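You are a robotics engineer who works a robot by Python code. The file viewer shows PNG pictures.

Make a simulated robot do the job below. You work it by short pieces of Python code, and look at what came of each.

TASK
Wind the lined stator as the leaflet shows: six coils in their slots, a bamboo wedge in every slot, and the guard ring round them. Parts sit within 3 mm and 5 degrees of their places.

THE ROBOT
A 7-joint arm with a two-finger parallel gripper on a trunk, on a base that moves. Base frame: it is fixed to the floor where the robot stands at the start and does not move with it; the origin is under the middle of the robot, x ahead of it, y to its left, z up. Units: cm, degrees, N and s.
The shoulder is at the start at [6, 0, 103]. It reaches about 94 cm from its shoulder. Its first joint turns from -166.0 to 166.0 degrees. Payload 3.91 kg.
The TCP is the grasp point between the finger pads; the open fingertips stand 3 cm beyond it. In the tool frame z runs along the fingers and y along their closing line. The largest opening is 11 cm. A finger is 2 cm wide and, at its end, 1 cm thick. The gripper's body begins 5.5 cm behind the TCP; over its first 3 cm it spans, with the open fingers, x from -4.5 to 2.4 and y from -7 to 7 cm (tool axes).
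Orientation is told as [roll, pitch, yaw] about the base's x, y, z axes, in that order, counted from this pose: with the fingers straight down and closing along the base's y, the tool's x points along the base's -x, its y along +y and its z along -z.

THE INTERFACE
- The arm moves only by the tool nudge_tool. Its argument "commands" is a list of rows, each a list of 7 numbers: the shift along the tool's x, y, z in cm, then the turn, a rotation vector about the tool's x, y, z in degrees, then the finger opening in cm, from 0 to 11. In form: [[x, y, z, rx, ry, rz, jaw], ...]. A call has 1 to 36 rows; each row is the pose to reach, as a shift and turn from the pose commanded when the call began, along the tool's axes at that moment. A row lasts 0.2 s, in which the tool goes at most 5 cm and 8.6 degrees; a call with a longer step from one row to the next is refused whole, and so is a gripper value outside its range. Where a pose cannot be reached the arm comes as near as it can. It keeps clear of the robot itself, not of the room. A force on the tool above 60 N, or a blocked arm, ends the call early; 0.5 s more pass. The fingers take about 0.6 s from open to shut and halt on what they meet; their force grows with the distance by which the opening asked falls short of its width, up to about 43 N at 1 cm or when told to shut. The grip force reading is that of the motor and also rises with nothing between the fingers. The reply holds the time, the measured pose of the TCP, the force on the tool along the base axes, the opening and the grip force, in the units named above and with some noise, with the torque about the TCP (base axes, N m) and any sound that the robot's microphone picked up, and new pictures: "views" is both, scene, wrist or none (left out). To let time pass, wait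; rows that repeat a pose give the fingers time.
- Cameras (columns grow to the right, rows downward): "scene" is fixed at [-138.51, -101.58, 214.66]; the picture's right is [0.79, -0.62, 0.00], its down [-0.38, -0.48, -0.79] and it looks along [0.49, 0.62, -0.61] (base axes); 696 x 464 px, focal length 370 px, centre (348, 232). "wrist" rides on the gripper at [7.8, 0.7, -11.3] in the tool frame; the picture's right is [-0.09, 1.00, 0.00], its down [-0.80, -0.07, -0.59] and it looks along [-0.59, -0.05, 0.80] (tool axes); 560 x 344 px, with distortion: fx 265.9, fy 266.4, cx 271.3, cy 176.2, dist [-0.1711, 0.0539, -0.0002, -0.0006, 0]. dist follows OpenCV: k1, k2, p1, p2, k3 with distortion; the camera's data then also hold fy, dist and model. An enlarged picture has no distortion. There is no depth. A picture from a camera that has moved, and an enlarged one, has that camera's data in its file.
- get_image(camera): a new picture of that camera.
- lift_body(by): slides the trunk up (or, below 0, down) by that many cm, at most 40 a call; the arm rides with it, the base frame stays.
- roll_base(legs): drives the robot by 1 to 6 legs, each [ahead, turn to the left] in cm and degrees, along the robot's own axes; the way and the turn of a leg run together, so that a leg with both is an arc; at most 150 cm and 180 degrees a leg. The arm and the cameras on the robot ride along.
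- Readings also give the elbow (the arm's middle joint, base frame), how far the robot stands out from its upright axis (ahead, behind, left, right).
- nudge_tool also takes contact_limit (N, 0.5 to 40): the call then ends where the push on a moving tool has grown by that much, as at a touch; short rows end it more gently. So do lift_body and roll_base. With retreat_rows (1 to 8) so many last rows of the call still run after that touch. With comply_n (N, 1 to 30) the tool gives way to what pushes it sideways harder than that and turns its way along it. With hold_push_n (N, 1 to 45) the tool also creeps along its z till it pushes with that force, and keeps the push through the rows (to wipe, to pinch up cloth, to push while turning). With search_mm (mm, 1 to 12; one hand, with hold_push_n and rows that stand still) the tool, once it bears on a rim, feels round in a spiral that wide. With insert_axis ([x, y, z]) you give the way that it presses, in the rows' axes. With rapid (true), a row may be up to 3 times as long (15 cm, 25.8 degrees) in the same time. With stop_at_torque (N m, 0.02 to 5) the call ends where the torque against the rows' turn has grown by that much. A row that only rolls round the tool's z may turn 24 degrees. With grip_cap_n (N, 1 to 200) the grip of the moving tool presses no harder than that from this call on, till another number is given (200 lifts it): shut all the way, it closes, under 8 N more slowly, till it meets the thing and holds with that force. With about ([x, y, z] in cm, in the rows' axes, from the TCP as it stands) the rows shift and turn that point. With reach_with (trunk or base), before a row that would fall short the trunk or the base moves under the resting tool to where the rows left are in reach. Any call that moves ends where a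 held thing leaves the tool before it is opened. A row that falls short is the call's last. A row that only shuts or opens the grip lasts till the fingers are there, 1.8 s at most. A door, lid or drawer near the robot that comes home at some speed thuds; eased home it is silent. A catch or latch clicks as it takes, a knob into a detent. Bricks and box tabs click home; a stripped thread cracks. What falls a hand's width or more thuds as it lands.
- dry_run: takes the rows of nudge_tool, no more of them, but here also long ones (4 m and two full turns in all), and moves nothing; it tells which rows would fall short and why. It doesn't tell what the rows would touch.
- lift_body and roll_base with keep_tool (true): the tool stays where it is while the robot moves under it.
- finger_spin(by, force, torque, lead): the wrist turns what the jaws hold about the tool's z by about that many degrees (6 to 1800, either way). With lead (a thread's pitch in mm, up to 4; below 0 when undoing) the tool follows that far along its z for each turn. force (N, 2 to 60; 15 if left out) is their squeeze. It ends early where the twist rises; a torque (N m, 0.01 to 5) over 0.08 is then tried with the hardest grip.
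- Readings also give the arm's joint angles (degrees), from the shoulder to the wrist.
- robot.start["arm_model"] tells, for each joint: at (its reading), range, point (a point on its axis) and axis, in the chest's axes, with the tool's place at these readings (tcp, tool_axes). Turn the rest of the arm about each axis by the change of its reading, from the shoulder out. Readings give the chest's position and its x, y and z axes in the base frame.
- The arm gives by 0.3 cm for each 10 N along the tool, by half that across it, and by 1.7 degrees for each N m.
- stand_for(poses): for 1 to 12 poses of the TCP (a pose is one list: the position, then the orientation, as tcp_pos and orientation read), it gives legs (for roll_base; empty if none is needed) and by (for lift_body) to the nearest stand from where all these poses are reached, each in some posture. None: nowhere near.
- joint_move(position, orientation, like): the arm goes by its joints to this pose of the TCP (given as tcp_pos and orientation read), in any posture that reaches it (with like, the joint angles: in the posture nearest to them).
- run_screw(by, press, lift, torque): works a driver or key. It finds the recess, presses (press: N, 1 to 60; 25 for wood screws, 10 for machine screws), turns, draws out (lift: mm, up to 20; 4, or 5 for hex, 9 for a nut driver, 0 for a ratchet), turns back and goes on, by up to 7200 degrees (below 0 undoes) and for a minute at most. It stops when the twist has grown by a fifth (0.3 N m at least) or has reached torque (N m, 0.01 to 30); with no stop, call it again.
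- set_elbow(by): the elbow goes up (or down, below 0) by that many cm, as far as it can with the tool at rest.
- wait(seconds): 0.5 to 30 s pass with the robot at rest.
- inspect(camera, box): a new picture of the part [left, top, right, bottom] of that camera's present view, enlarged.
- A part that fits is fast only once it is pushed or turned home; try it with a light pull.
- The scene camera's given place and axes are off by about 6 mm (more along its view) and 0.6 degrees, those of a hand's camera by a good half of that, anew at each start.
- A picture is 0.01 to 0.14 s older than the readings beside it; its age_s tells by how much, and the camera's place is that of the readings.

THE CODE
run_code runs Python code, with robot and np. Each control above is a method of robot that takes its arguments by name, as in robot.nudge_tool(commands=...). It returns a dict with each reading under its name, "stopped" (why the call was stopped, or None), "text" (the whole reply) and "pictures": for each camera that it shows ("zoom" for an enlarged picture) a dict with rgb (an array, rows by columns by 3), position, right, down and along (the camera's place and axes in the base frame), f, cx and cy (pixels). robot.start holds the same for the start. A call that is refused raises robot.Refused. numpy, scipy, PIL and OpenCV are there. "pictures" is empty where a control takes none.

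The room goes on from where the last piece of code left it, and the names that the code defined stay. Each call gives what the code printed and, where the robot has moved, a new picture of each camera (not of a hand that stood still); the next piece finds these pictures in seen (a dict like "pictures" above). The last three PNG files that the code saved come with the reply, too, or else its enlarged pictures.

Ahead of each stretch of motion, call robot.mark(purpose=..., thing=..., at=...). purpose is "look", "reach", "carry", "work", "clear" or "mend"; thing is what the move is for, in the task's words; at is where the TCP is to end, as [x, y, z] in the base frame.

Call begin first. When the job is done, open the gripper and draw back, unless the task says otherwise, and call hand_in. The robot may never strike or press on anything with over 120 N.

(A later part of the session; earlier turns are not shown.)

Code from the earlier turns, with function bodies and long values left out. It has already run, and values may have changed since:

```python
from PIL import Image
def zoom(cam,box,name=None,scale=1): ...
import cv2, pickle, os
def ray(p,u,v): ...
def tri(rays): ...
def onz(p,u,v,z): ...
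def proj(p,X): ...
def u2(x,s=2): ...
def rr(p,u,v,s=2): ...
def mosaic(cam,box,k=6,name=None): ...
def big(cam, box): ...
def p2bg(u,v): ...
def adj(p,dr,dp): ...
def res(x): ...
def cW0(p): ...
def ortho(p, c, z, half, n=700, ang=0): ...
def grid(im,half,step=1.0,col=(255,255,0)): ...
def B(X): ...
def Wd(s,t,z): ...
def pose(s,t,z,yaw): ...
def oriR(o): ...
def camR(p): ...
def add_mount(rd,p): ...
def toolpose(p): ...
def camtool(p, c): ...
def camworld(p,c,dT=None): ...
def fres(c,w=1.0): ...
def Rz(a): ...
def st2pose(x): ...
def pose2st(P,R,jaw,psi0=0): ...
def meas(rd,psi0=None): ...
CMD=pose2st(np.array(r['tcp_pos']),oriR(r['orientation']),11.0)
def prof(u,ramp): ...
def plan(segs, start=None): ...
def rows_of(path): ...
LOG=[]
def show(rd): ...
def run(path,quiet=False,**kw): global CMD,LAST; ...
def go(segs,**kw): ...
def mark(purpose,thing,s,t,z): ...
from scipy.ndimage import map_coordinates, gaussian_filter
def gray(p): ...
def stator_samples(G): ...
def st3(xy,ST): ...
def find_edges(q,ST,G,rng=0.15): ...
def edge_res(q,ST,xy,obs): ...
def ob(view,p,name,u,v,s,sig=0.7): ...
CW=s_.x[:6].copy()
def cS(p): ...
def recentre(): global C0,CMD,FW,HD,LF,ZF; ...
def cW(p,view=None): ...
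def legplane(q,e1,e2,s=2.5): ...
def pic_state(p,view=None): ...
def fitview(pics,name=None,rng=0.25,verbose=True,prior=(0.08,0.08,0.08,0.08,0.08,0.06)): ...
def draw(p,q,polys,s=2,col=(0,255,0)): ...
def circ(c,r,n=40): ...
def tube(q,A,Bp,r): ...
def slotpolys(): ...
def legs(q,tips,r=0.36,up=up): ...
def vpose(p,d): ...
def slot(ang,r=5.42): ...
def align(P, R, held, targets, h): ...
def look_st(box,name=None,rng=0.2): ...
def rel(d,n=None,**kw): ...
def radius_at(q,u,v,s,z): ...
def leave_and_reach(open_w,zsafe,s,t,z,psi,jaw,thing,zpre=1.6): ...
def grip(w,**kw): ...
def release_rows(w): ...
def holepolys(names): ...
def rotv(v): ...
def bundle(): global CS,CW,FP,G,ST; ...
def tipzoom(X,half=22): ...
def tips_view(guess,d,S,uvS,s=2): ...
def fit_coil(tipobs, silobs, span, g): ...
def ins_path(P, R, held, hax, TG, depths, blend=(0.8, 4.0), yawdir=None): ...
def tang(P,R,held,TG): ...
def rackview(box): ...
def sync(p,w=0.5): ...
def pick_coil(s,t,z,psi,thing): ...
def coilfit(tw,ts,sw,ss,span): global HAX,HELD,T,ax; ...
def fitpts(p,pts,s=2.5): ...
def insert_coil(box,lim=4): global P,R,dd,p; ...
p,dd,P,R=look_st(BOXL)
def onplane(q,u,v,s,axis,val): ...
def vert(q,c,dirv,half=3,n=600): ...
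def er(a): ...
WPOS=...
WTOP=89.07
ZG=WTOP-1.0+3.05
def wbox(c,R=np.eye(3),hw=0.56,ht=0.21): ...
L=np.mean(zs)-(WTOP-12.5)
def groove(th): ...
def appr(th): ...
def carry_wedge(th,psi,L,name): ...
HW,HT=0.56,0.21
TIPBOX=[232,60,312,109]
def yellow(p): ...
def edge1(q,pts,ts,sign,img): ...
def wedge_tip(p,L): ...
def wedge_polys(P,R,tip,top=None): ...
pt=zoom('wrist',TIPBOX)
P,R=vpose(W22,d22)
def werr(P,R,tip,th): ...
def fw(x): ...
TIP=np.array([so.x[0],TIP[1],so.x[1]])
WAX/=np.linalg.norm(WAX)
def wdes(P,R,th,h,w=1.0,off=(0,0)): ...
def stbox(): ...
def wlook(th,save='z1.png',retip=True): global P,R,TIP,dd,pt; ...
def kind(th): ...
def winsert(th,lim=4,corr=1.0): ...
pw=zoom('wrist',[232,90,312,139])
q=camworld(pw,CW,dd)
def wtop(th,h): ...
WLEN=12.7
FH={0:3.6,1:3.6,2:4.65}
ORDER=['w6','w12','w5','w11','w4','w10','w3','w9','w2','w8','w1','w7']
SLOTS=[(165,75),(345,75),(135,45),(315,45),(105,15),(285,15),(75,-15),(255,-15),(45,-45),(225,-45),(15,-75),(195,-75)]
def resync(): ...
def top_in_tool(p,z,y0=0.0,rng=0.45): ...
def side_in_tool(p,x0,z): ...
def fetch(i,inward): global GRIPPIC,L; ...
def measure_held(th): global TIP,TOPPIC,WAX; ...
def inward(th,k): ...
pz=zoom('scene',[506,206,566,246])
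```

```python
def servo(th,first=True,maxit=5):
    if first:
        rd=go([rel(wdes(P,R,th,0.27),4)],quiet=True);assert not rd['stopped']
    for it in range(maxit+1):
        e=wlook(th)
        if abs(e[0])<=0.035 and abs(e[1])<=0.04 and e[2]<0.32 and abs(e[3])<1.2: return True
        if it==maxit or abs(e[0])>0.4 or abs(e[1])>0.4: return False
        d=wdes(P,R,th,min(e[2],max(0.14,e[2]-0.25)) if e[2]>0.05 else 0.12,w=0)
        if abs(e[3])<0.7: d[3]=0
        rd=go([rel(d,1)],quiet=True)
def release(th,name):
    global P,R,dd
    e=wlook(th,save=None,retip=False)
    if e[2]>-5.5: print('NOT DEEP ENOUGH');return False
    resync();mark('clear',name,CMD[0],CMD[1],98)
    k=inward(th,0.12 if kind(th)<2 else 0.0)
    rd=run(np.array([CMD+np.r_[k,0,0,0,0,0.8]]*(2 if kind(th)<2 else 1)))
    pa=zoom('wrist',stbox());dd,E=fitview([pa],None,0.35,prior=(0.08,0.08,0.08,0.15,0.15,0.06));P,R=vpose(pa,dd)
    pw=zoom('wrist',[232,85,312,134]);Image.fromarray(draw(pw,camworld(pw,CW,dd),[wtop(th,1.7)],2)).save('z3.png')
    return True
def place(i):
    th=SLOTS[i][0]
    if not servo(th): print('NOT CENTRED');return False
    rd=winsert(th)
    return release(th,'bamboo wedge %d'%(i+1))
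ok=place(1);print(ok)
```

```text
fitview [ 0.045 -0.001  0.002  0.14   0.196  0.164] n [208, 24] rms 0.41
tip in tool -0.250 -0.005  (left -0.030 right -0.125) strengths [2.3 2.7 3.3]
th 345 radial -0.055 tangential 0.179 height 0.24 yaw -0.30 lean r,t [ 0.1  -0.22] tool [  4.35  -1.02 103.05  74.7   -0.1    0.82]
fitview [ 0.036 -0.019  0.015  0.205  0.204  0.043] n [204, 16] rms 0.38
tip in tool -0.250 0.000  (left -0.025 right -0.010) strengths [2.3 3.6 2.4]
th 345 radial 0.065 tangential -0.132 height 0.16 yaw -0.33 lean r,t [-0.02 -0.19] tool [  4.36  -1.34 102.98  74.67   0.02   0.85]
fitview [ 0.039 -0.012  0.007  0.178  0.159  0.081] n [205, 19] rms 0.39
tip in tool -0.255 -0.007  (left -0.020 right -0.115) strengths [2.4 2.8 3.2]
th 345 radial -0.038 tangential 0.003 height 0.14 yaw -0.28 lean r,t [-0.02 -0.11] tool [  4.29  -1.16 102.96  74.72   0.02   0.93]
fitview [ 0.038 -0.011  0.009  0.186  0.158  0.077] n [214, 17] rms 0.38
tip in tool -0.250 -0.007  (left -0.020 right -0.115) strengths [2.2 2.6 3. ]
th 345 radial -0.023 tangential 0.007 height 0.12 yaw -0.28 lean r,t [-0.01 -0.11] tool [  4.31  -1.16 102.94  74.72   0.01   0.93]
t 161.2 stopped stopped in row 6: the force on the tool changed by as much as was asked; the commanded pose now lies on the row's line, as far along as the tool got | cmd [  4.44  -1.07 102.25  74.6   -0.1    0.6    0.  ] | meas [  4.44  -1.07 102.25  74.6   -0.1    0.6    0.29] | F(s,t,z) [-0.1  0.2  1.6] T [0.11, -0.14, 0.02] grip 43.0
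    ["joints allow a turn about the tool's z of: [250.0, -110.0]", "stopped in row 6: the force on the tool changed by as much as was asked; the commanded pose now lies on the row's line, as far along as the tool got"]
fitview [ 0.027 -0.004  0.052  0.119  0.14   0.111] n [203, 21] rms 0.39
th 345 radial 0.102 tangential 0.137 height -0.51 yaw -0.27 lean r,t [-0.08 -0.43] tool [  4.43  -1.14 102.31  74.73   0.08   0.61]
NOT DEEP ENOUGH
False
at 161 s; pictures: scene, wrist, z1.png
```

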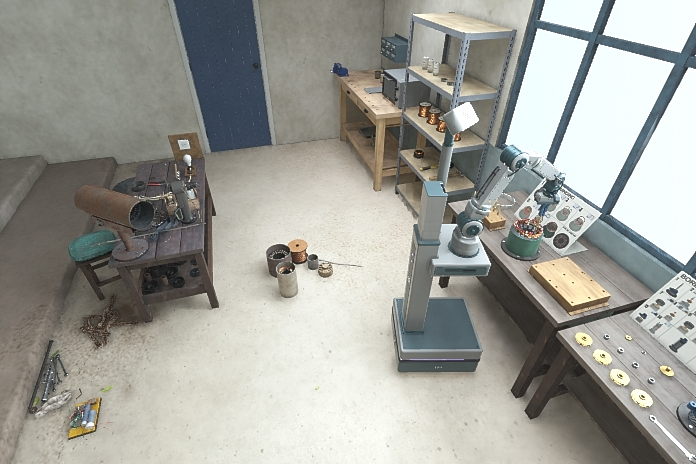

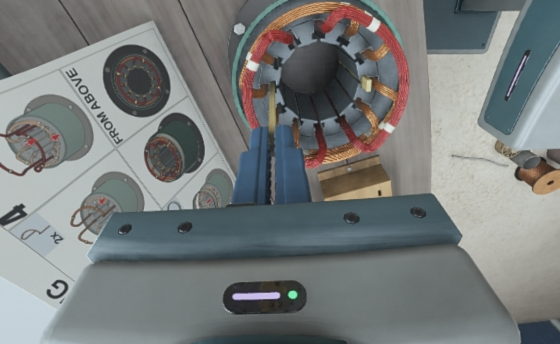

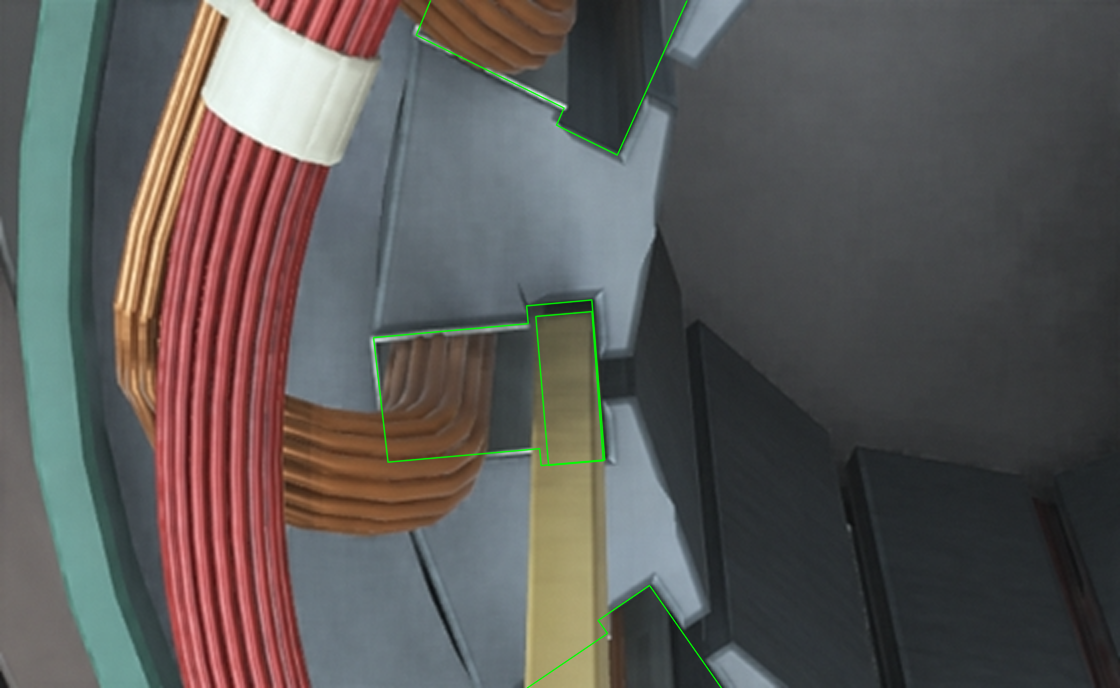

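```python
Image.fromarray(draw(pt,camworld(pt,CW,dd),wedge_polys(P,R,TIP)[:1],2)).save('z1.png')
pg=zoom('wrist',[232,115,312,164]);print(top_in_tool(pg,L-WLEN));Image.fromarray(draw(pg,camtool(pg,CW),[wbox(np.array([-0.02,0,L-WLEN]),np.eye(3),HW,HT)],2)).save('z2.png')
Sz=zoom('scene',[520,214,550,238]);Image.fromarray(draw(Sz,cS(Sz),wedge_polys(P,R,TIP,TIP+WAX*WLEN)[:1],2)).save('z3.png')
for c,rd_ in LOG[-7:]: print(c.round(2),rd_['joint angles'],rd_['force'])
```

```text
(np.float64(-0.01999999999999963), np.float32(0.88433725))
[ 1.5  22.49 91.12 89.9   0.    0.    0.  ] [-25.2, 30.1, 26.0, 109.8, -18.4, 44.4, -44.5] [0.6, -0.2, 0.3]
[  4.18  -1.03 104.12  75.     0.     0.     0.  ] [0.6, 13.1, 19.0, 108.4, -5.0, 59.3, -70.9] [-0.2, -0.6, 0.5]
[  4.4   -1.05 102.99  74.79  -0.11   0.89   0.  ] [-0.2, 14.2, 18.8, 108.8, -6.2, 58.1, -69.1] [-0.9, 0.0, -0.4]
[  4.41  -1.23 102.89  74.79  -0.11   0.89   0.  ] [0.1, 14.3, 18.7, 108.9, -6.2, 57.9, -69.5] [0.6, -0.4, -0.1]
[  4.38  -1.09 102.87  74.79  -0.11   0.89   0.  ] [0.0, 14.2, 18.7, 109.1, -6.2, 57.8, -69.4] [0.4, 0.3, -0.5]
[  4.42  -1.1  102.87  74.79  -0.11   0.89   0.  ] [0.0, 14.2, 18.7, 109.1, -6.2, 57.8, -69.3] [-0.4, -0.2, -0.2]
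[  4.44  -1.07 102.25  74.6   -0.1    0.6    0.  ] [0.0, 14.8, 18.7, 109.3, -6.3, 56.9, -69.3] [0.0, 0.2, 1.6]
at 161 s; pictures: z1.png, z2.png, z3.png
```

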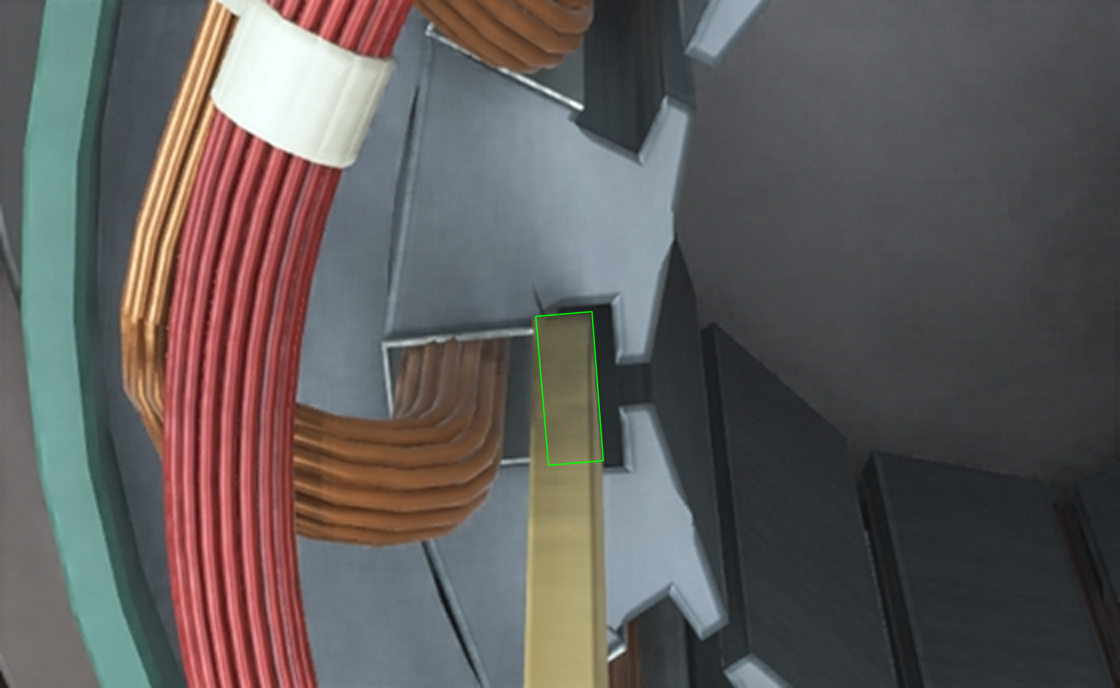

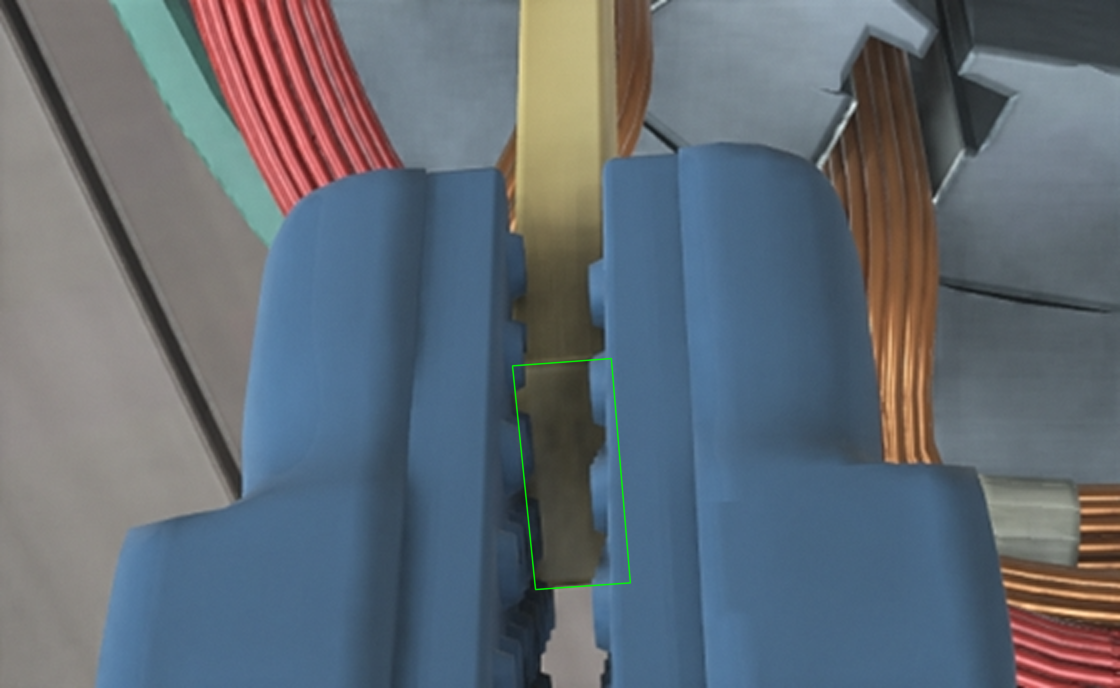

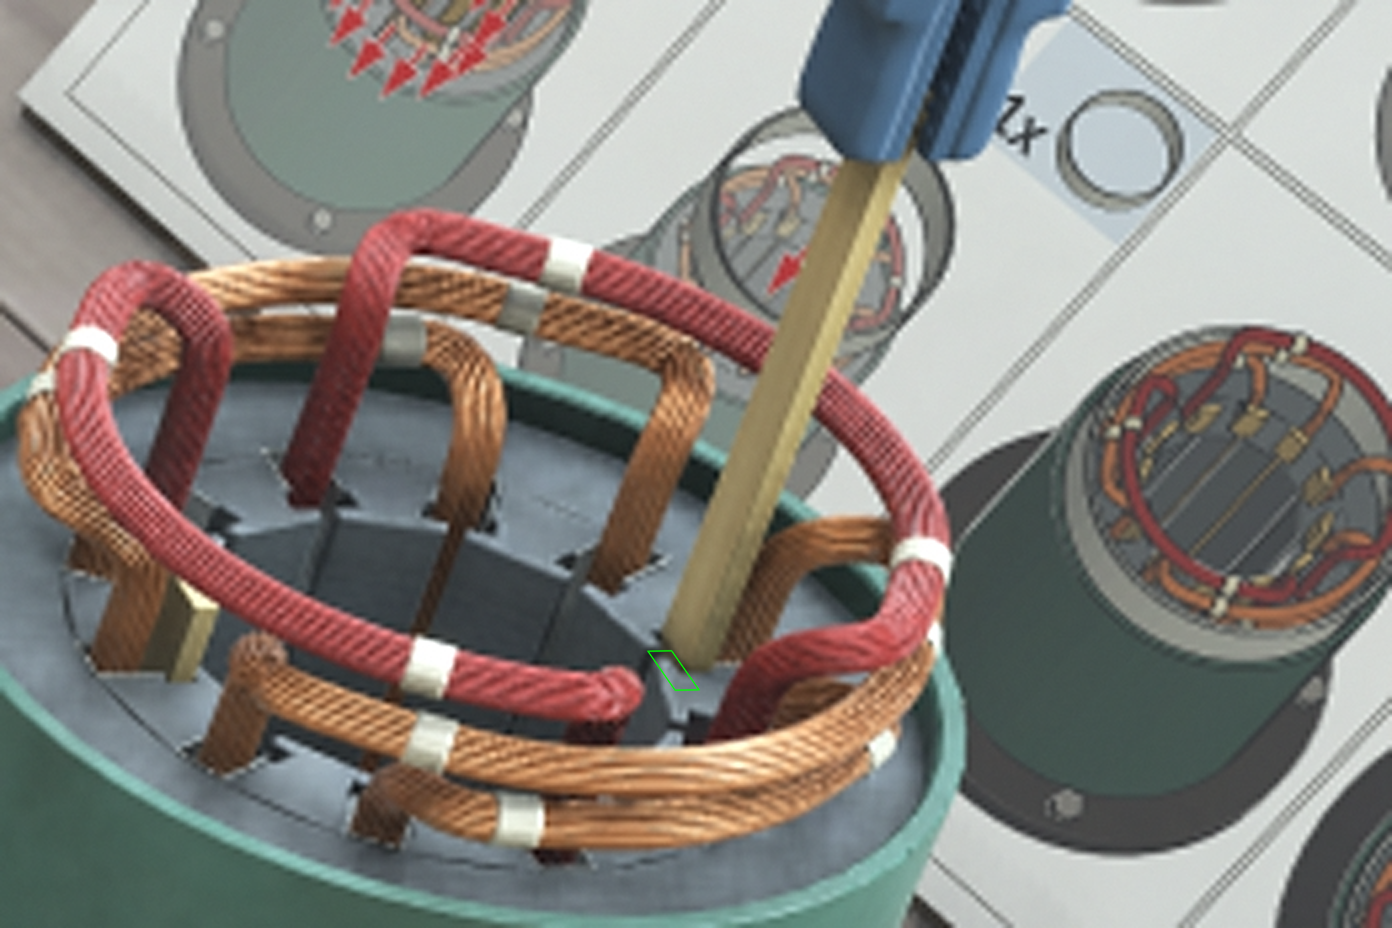

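```python
pz=zoom('wrist',[259,74,285,98]);Image.fromarray(cv2.resize(pz['rgb'],None,fx=2.5,fy=2.5,interpolation=cv2.INTER_CUBIC)).save('z1.png')
print(pz['age_s'],pic_state(pz))
Sz=zoom('scene',[528,224,542,236],'z2.png',2)
pa=zoom('wrist',stbox());d_,E=fitview([pa],None,0.35,prior=(0.1,0.1,0.1,0.5,0.5,1.0));print(pose2st(*vpose(pa,d_),0,75))
```

```text
0.085 [  4.369  -1.315 102.201  74.673   0.089   0.633   0.   ]
fitview [ 0.002 -0.014  0.054  0.113  0.144  0.129] n [202] rms 0.36
[  4.422  -1.14  102.329  74.727   0.099   0.623   0.   ]
at 161 s; pictures: z1.png, z2.png
```

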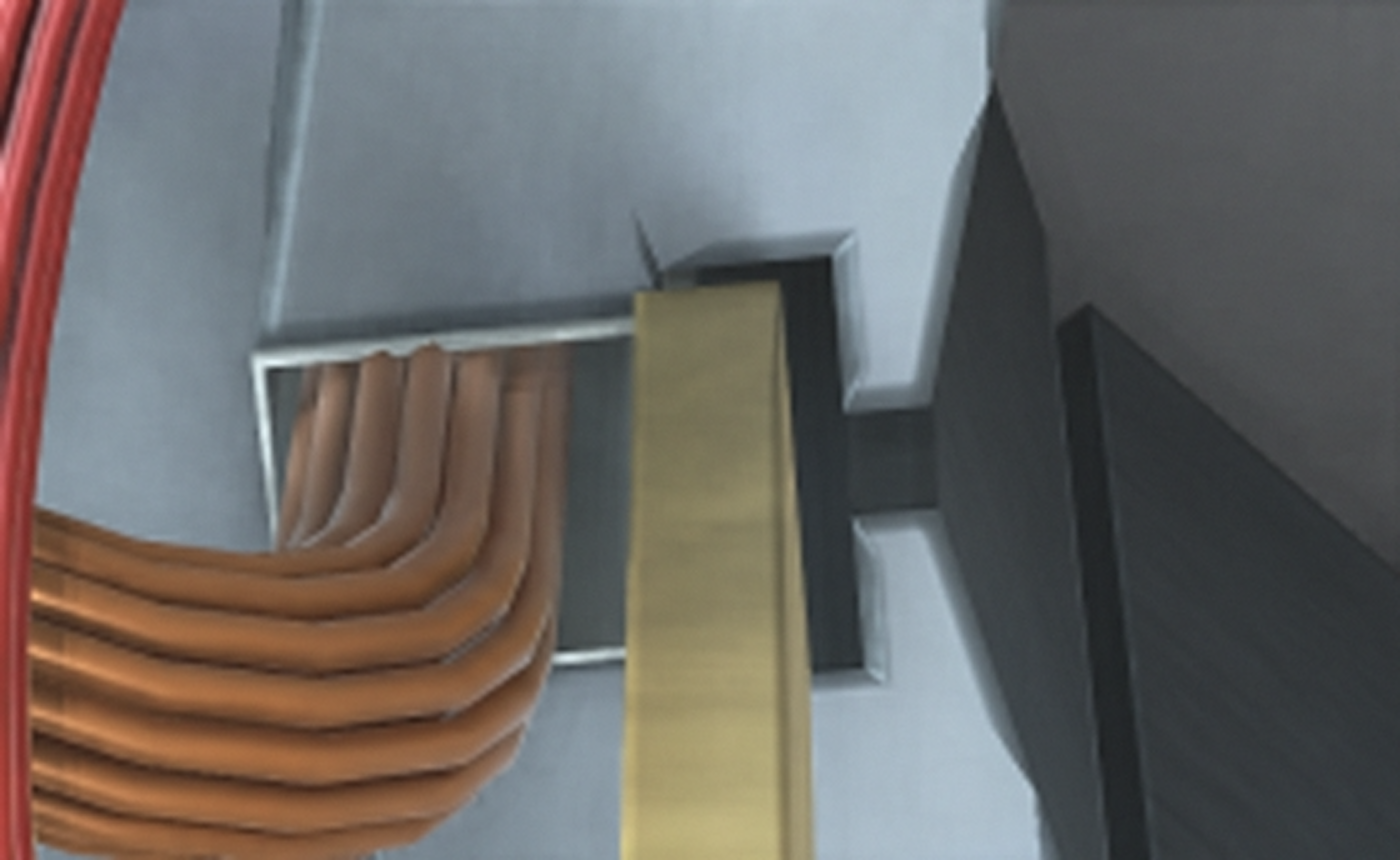

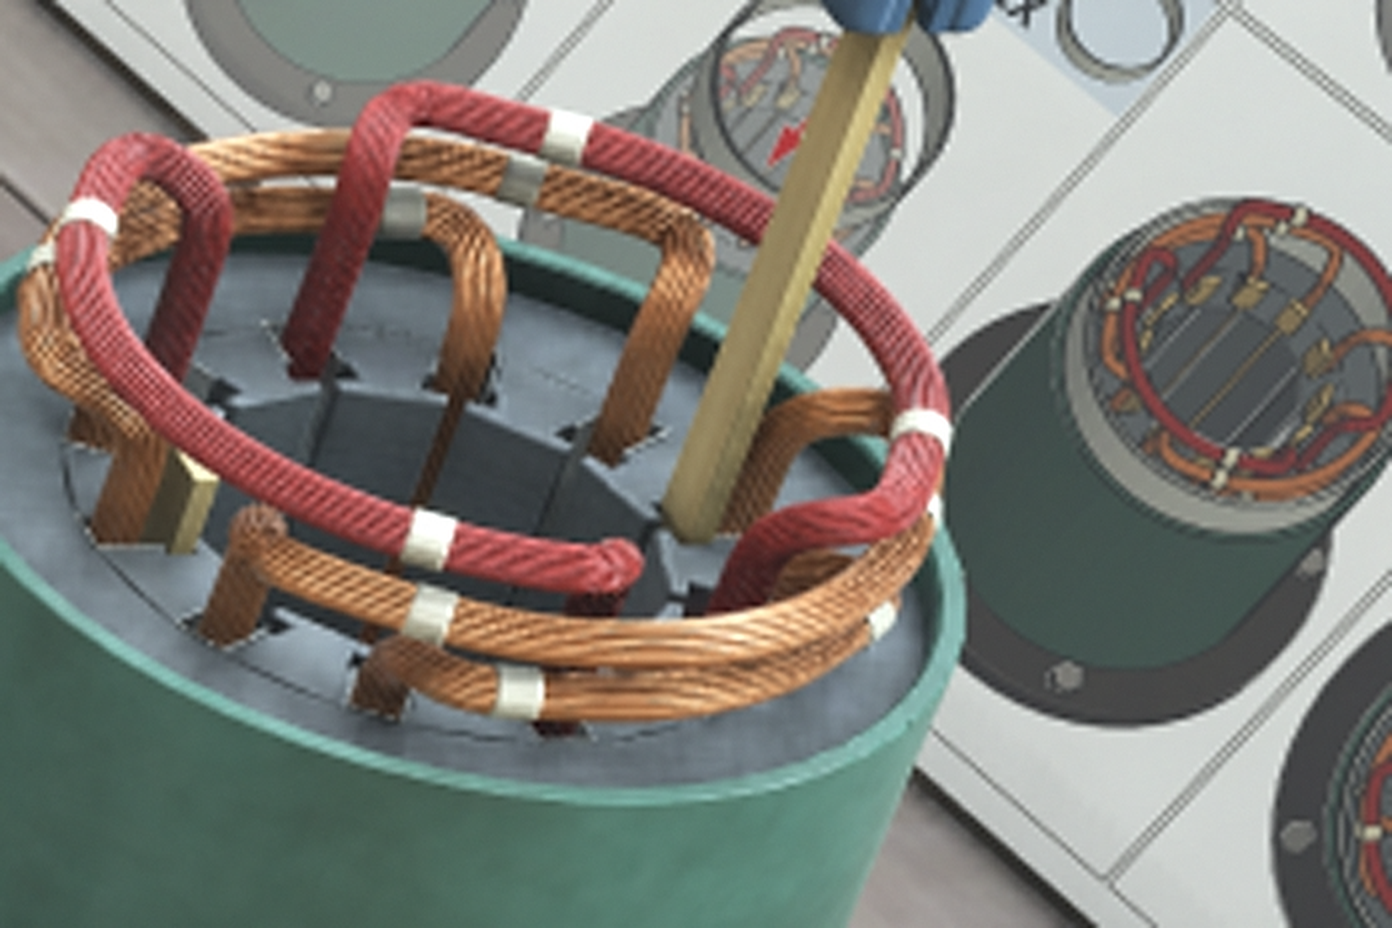

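```python
import glob
fs=sorted(glob.glob('*.png'));print(len(fs),fs[-45:])
Image.fromarray(draw(pz,camworld(pz,CW,d_),slotpolys(),2.5)).save('z1.png')
q=cS(Sz);Image.fromarray(draw(Sz,q,slotpolys()+wedge_polys(P,R,TIP,TIP+WAX*WLEN)[1:],2)).save('z2.png')
```

```text
3 ['z1.png', 'z2.png', 'z3.png']
at 161 s; pictures: z1.png, z2.png
```

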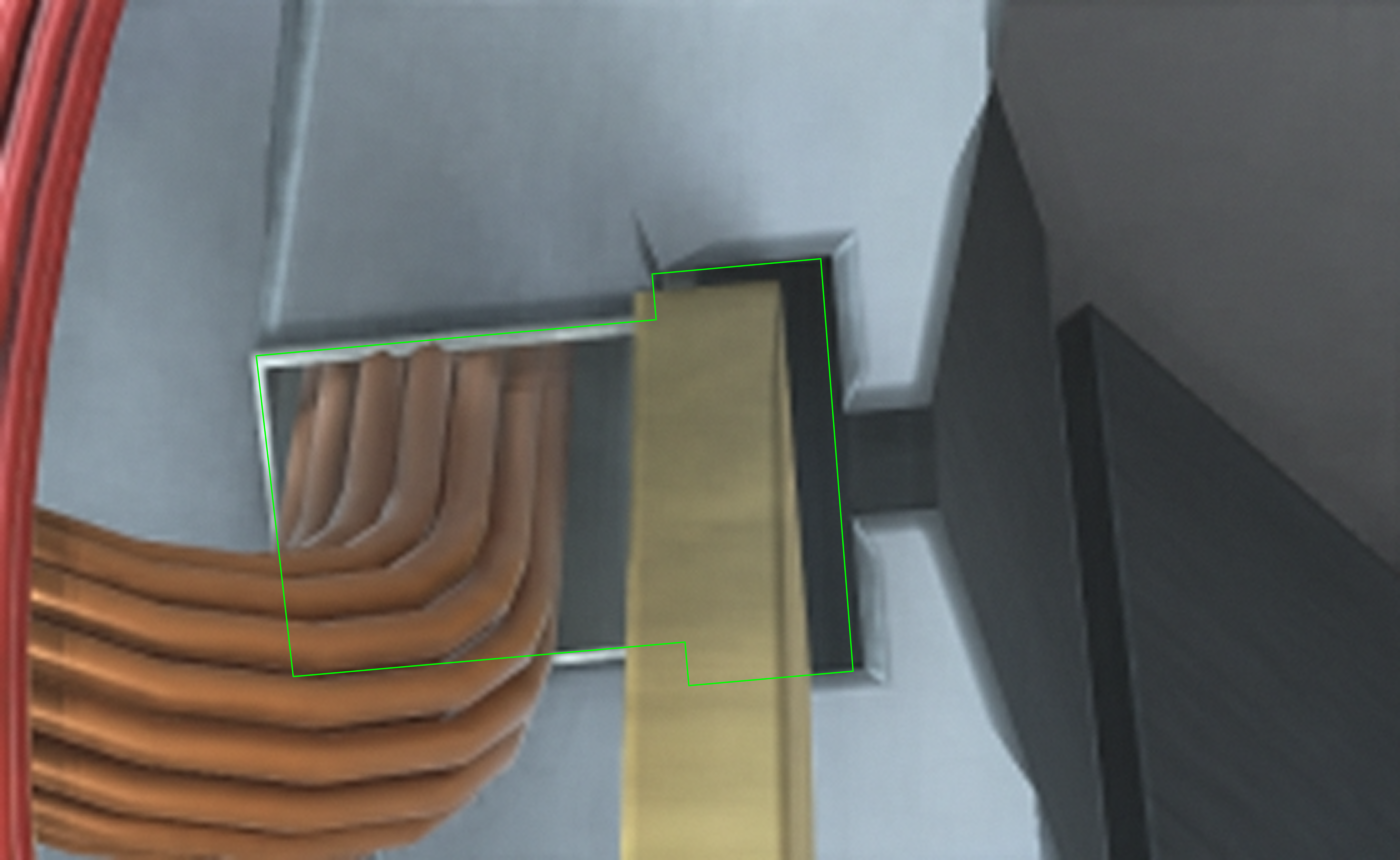

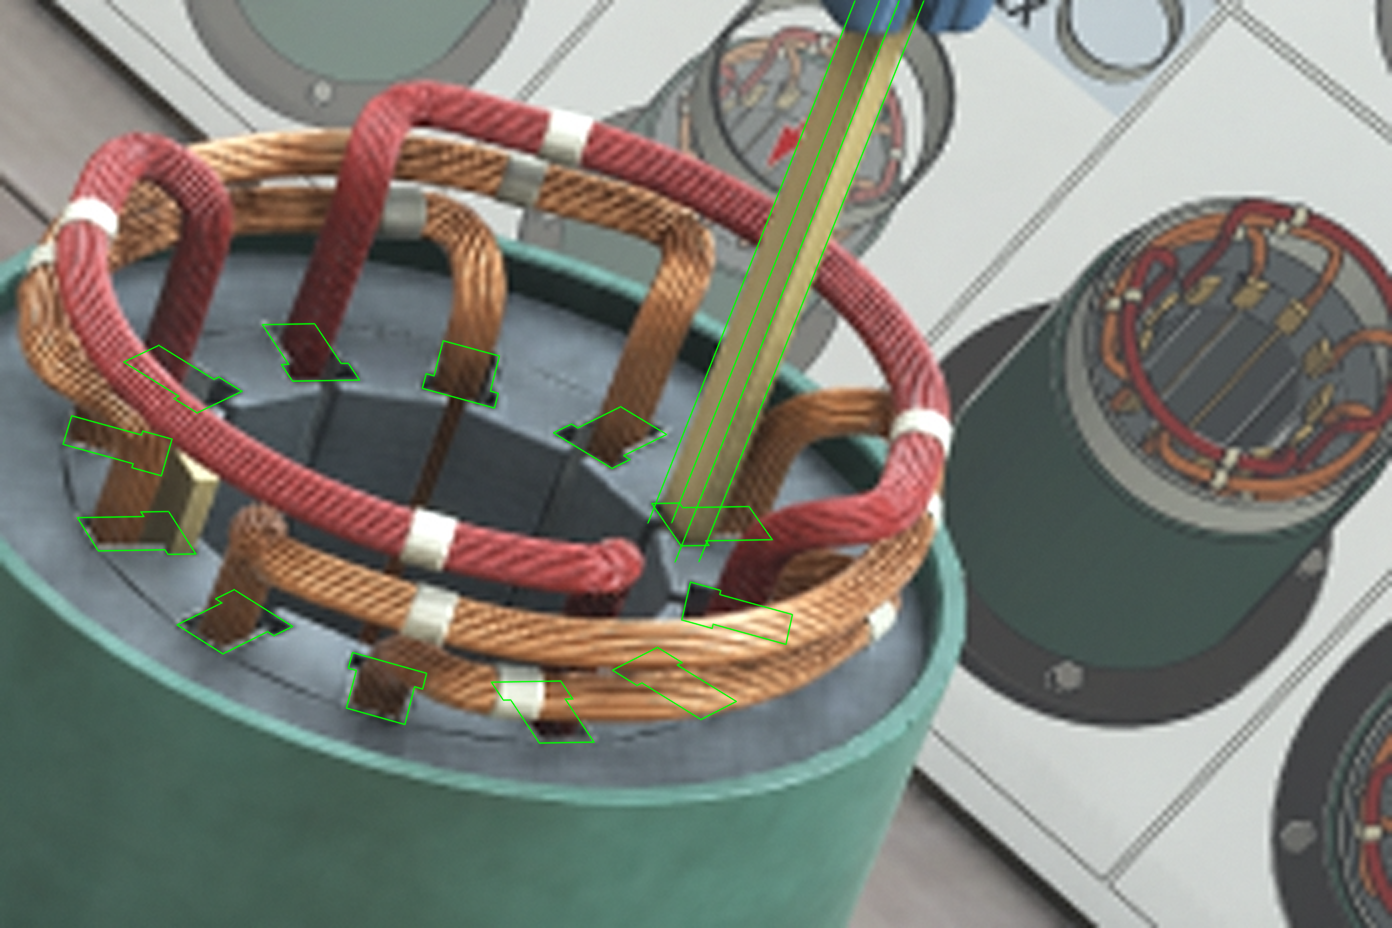

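```python
mark('mend','bamboo wedge 2',4.35,-1.16,102.3)
k=inward(345,0.11)
rd=go([rel([k[0],k[1],0.05,0,0,0],1)])
e=wlook(345,save=None)
pz=zoom('wrist',[259,74,285,98]);Image.fromarray(cv2.resize(pz['rgb'],None,fx=2.5,fy=2.5,interpolation=cv2.INTER_CUBIC)).save('z1.png')
Sz=zoom('scene',[528,224,542,236],'z2.png',2)
pg=zoom('wrist',[232,115,312,164]);print(top_in_tool(pg,L-WLEN))
```

```text
t 161.7 stopped None | cmd [  4.33  -1.04 102.3   74.6   -0.1    0.6    0.  ] | meas [  4.46  -1.15 102.28  74.6   -0.1    0.7    0.29] | F(s,t,z) [ 0.1 -0.3  0.5] T [-0.01, -0.02, 0.01] grip 43.4
    ["joints allow a turn about the tool's z of: [250.0, -110.0]"]
fitview [ 0.039 -0.018  0.062  0.136  0.276  0.034] n [204, 27] rms 0.41
tip in tool -0.265 -0.047  (left -0.025 right -0.015) strengths [3.  3.  2.8]
th 345 radial 0.057 tangential 0.086 height -0.40 yaw -0.35 lean r,t [-0.15 -0.26] tool [  4.33  -1.14 102.42  74.65   0.15   0.78]
(np.float64(-0.014999999999999625), np.float32(1.3143566))
at 162 s; pictures: scene, wrist, z1.png, z2.png
```

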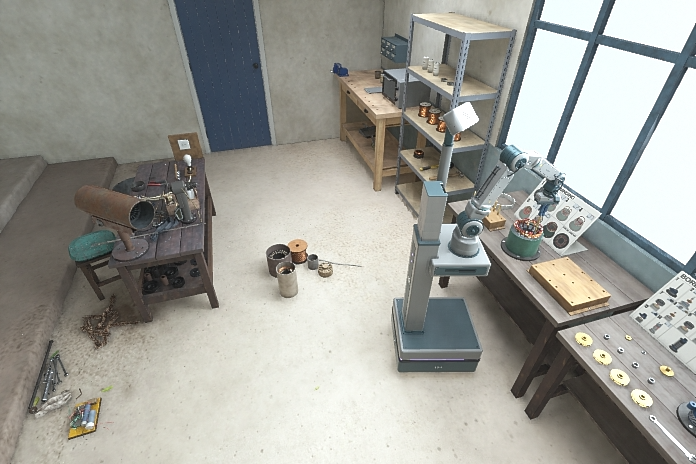

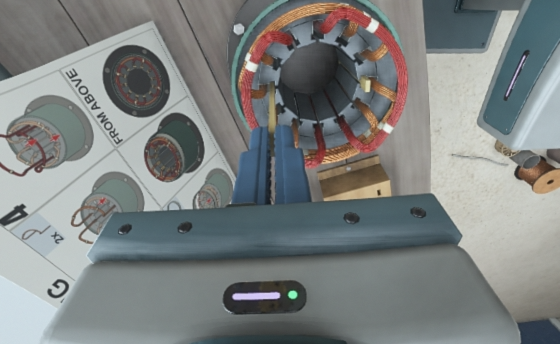

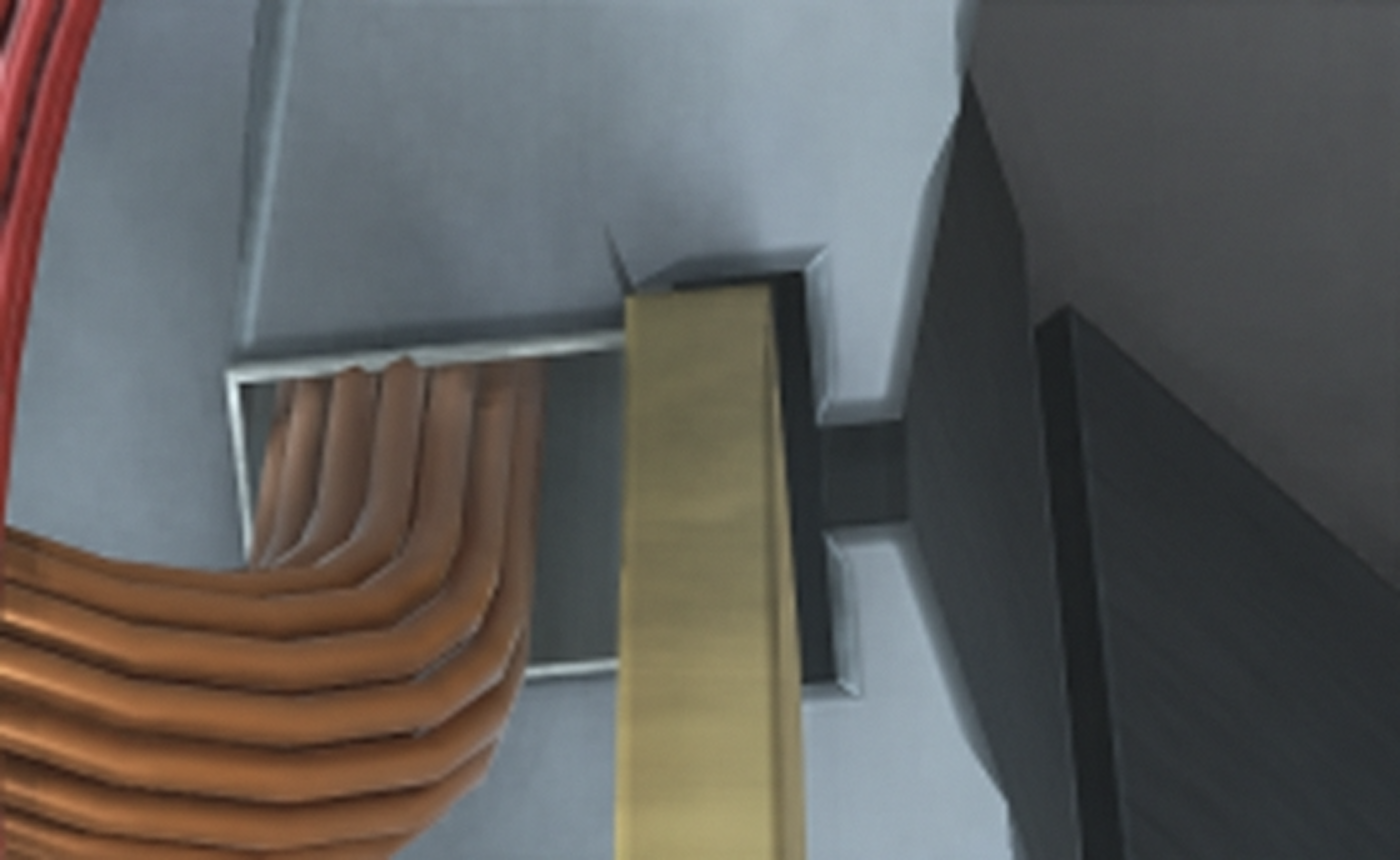

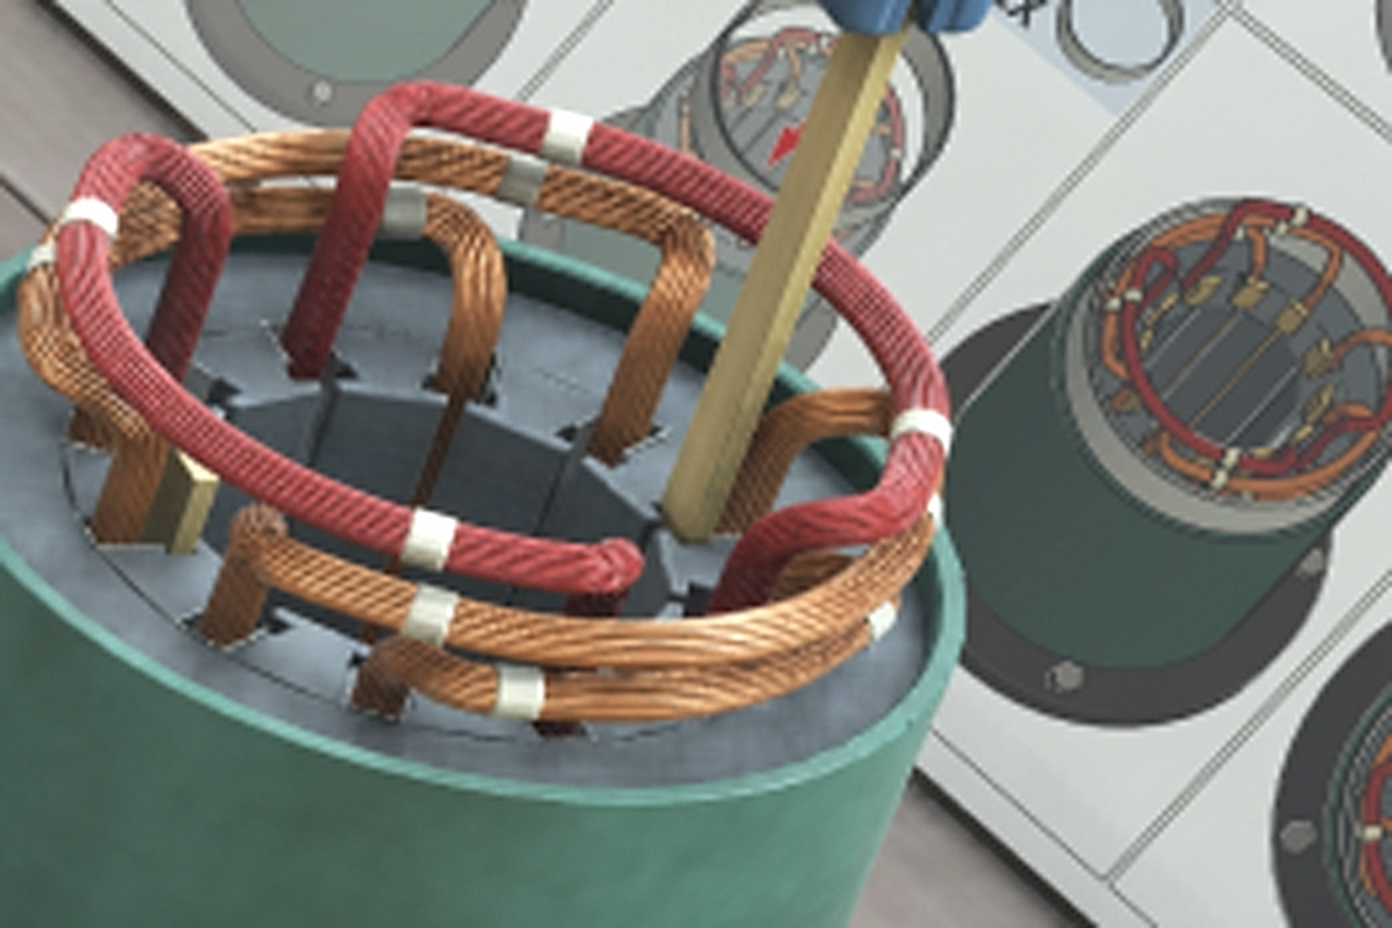

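```python
TAP=0.5
def wedge_tip(p,L):
    # the edge that the hand camera sees is where the point begins, TAP above the wedge's end
    q=camtool(p,CW);img=yellow(p);ts=np.arange(-0.45,0.4501,0.005);o=np.ones_like(ts);y0=0.0;x0=0.0;Ls=L-TAP
    tl=np.arange(-0.2,0.2001,0.005);ol=np.ones_like(tl)
    for it in range(2):
        a,ga=edge1(q,[np.c_[(x0+HW)*ol,-HT+y0+tl,z*ol] for z in Ls-np.array([1.5,1.8,2.1,2.4] if it==0 else [0.3,0.6,0.9,1.2])],tl,1,img)
        y0+=a
        c,gc=edge1(q,[np.c_[HW+ts,(y0+y)*o,Ls*o] for y in(-0.12,-0.06,0,0.06,0.12)],ts,-1,img);x0=c
    print('tip in tool %.3f %.3f strengths'%(x0,y0),np.round([ga,gc],1))
    return np.array([x0,y0,L])
TIP=wedge_tip(pt,L);WAX=np.array([(-0.02-TIP[0])/12.2,0,-1]);WAX/=np.linalg.norm(WAX)
print(werr(P,R,TIP,345));TIP[1]=-0.01;print(werr(P,R,TIP,345))
def wslide(th,hs,offs,lim=4):
    path=[]
    for h,o in zip(hs,offs):
        w=np.clip((-h-0.8)/3,0,1);d=wdes(P,R,th,h,w,(o,0));d[3]*=w;path.append(CMD+d)
    return run(np.array(path),contact_limit=lim)
def tail(th,h0):
    dep=TIP[2]-3.05-FH[kind(th)]
    return np.r_[np.linspace(h0,-dep+0.3,int(np.ceil((h0+dep-0.3)/0.5))+1)[1:],-dep+0.08,-dep]
hs=np.r_[-0.36,-0.42,-0.6,-0.9,-1.3];hs=np.r_[hs,tail(345,hs[-1])]
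offs=np.interp(-hs,[0,1.3,3],[-0.08,-0.08,0])
mark('carry','bamboo wedge 2',4.35,-1.16,94.7)
rd=wslide(345,hs,offs)
ok=release(345,'bamboo wedge 2');print(ok)
```

```text
tip in tool -0.120 -0.035 strengths [3.1 2.8]
[ 0.044 -0.059 -0.397 -0.347]
[ 0.019 -0.059 -0.397 -0.347]
t 165.8 stopped None | cmd [ 4.34 -1.06 94.61 74.94 -0.25  0.29  0.  ] | meas [ 4.33 -1.13 94.73 75.3  -0.2   0.5   0.29] | F(s,t,z) [-1.   0.7  0. ] T [-0.05, 0.05, -0.01] grip 42.6
    ["joints allow a turn about the tool's z of: [300.0, -150.0]"]
fitview [ 0.019 -0.008  0.007  0.161  0.143 -0.014] n [136] rms 0.39
th 345 radial -0.017 tangential -0.115 height -7.96 yaw 0.32 lean r,t [0.17 0.2 ] tool [ 4.35 -1.23 94.86 75.32 -0.17  0.67]
t 166.5 stopped None | cmd [ 4.22 -1.15 94.79 75.31 -0.25  0.29  0.8 ] | meas [ 4.24 -1.28 94.66 75.3  -0.2   0.5   0.8 ] | F(s,t,z) [0. 0. 0.] T [0.02, 0.01, 0.02] grip 0.1
    ["joints allow a turn about the tool's z of: [300.0, -150.0]"]
fitview [ 0.012 -0.013  0.011  0.053  0.145 -0.022] n [146] rms 0.41
True
at 167 s; pictures: scene, wrist, z3.png
```

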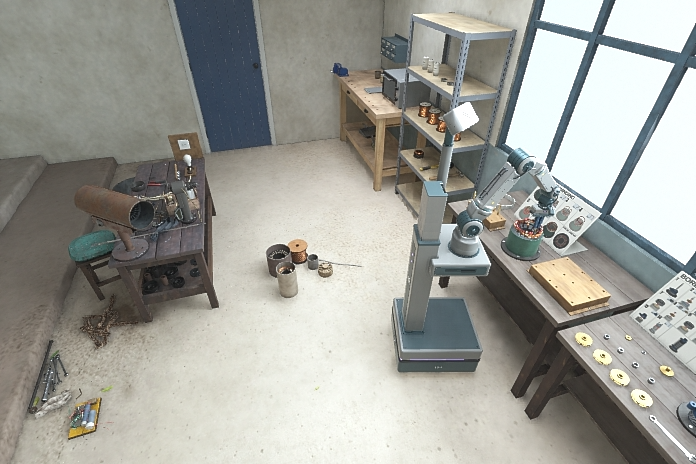

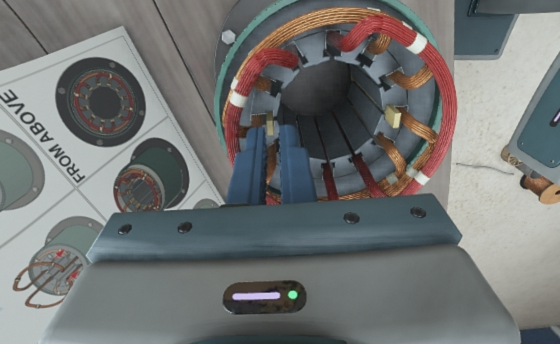

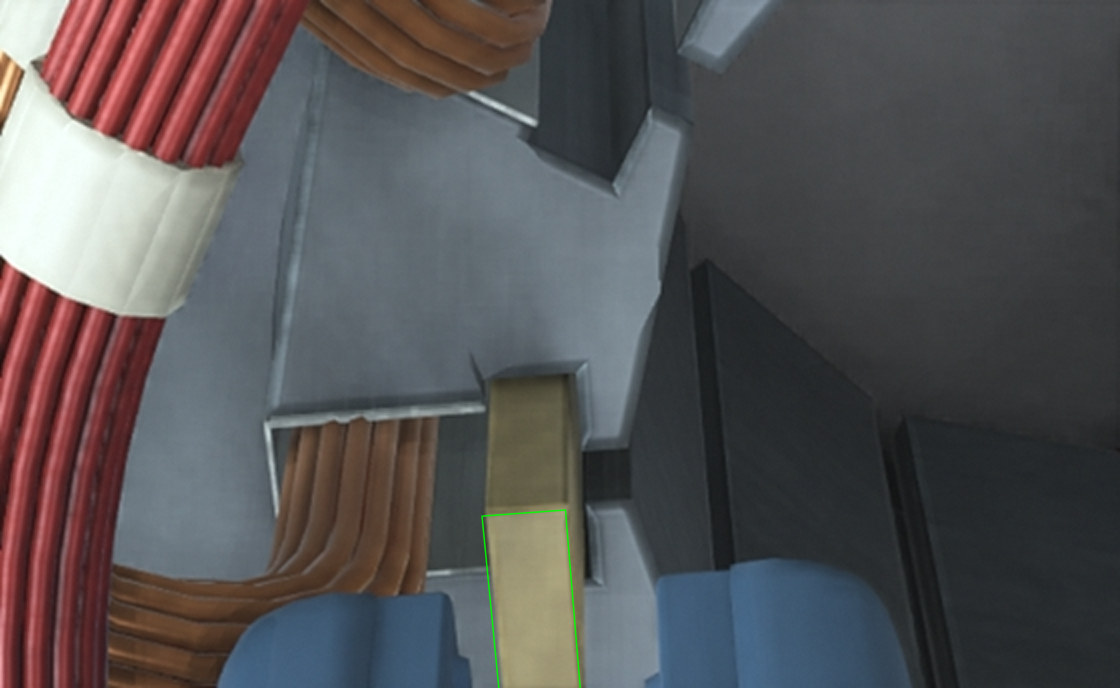

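```python
def measure_held(th):
    global TIP,WAX,TOPPIC
    TIP=np.array([0,0,L]);WAX=np.array([0,0,-1.])
    pg=zoom('wrist',[232,115,312,164]);xt,st=top_in_tool(pg,L-WLEN,rng=0.3)
    TIP=wedge_tip(zoom('wrist',TIPBOX),L);WAX=np.array([(xt-TIP[0])/(WLEN-TAP),0,-1]);print('top x %.3f (%.1f) tilt %.2f'%(xt,st,np.degrees(WAX[0])))
    if abs(WAX[0])>0.025: print('tilt doubtful');WAX[0]=0
    WAX/=np.linalg.norm(WAX)
    TOPPIC=draw(pg,camtool(pg,CW),[wbox(np.array([xt,0,L-WLEN]),np.eye(3),HW,HT)],1.3)
    Image.fromarray(np.vstack([GRIPPIC,TOPPIC])).save('z2.png')
    return wlook(th)
def wedge_polys(P,R,tip,top=None):
    tip=tip-[0,0,TAP];top=np.array([tip[0],tip[1],tip[2]-12.2]) if top is None else top
    b0=wbox(tip,np.eye(3),HW,HT);b1=wbox(top,np.eye(3),HW,HT)
    return [P+b0@R.T]+[P+np.array([b0[i],b1[i]])@R.T for i in range(4)]
resync()
fetch(2,inward(345,0.15));e=measure_held(135)
pz=zoom('scene',[512,212,540,236],'z3.png',2);print([(proj(cS(pz),x)*2+.5).round(0) for x in wedge_polys(P,R,TIP)[:1]],(proj(cS(pz),P+R@TIP)*2+.5).round(0))
```

```text
t 170.7 stopped None | cmd [-5.53 26.68 91.22 90.    0.    0.    2.  ] | meas [-5.44 26.8  90.9  90.   -0.2   0.5   2.  ] | F(s,t,z) [-0.7  0.3  0.4] T [0.01, -0.01, 0.01] grip 0.0
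    ["joints allow a turn about the tool's z of: [280.0, -180.0]"]
at the rack: top in tool 0.00 -0.01; by picture s,t -5.54 26.68; by reading -5.44 26.80
t 171.4 stopped None | cmd [-5.51 26.74 90.91 90.    0.    0.    0.  ] | meas [-5.51 26.79 91.   90.   -0.1   0.4   0.3 ] | F(s,t,z) [-0.1 -1.1  2.3] T [-0.01, 0.0, 0.02] grip 43.1
    ['mean force: [-0.05, -0.02, 0.51]', "joints allow a turn about the tool's z of: [280.0, -180.0]"]
L 14.606 [90.9  90.93 91.   91.08]
t 175.8 stopped None | cmd [ -3.06   2.97 103.98  45.     0.     0.     0.  ] | meas [ -3.05   3.04 104.07  45.3    0.2    0.5    0.3 ] | F(s,t,z) [0.4 0.6 0.1] T [0.01, 0.01, 0.0] grip 42.8
    ["joints allow a turn about the tool's z of: [210.0, -130.0]"]
tip in tool -0.100 -0.005 strengths [5.1 3.1]
top x -0.010 (1.7) tilt 0.42
fitview [-0.    -0.034 -0.014  0.239  0.1    0.04 ] n [181, 17] rms 0.29
tip in tool -0.100 -0.005 strengths [5.4 3.3]
th 135 radial -0.260 tangential 0.021 height 1.46 yaw 0.34 lean r,t [ 0.28 -0.12] tool [ -3.04   3.06 104.14  45.34   0.28   0.54]
[array([[470., 574.],
       [495., 581.],
       [504., 547.],
       [479., 541.],
       [470., 574.]])] [[479. 584.]]
at 176 s; pictures: scene, wrist, z2.png, z1.png, z3.png
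```

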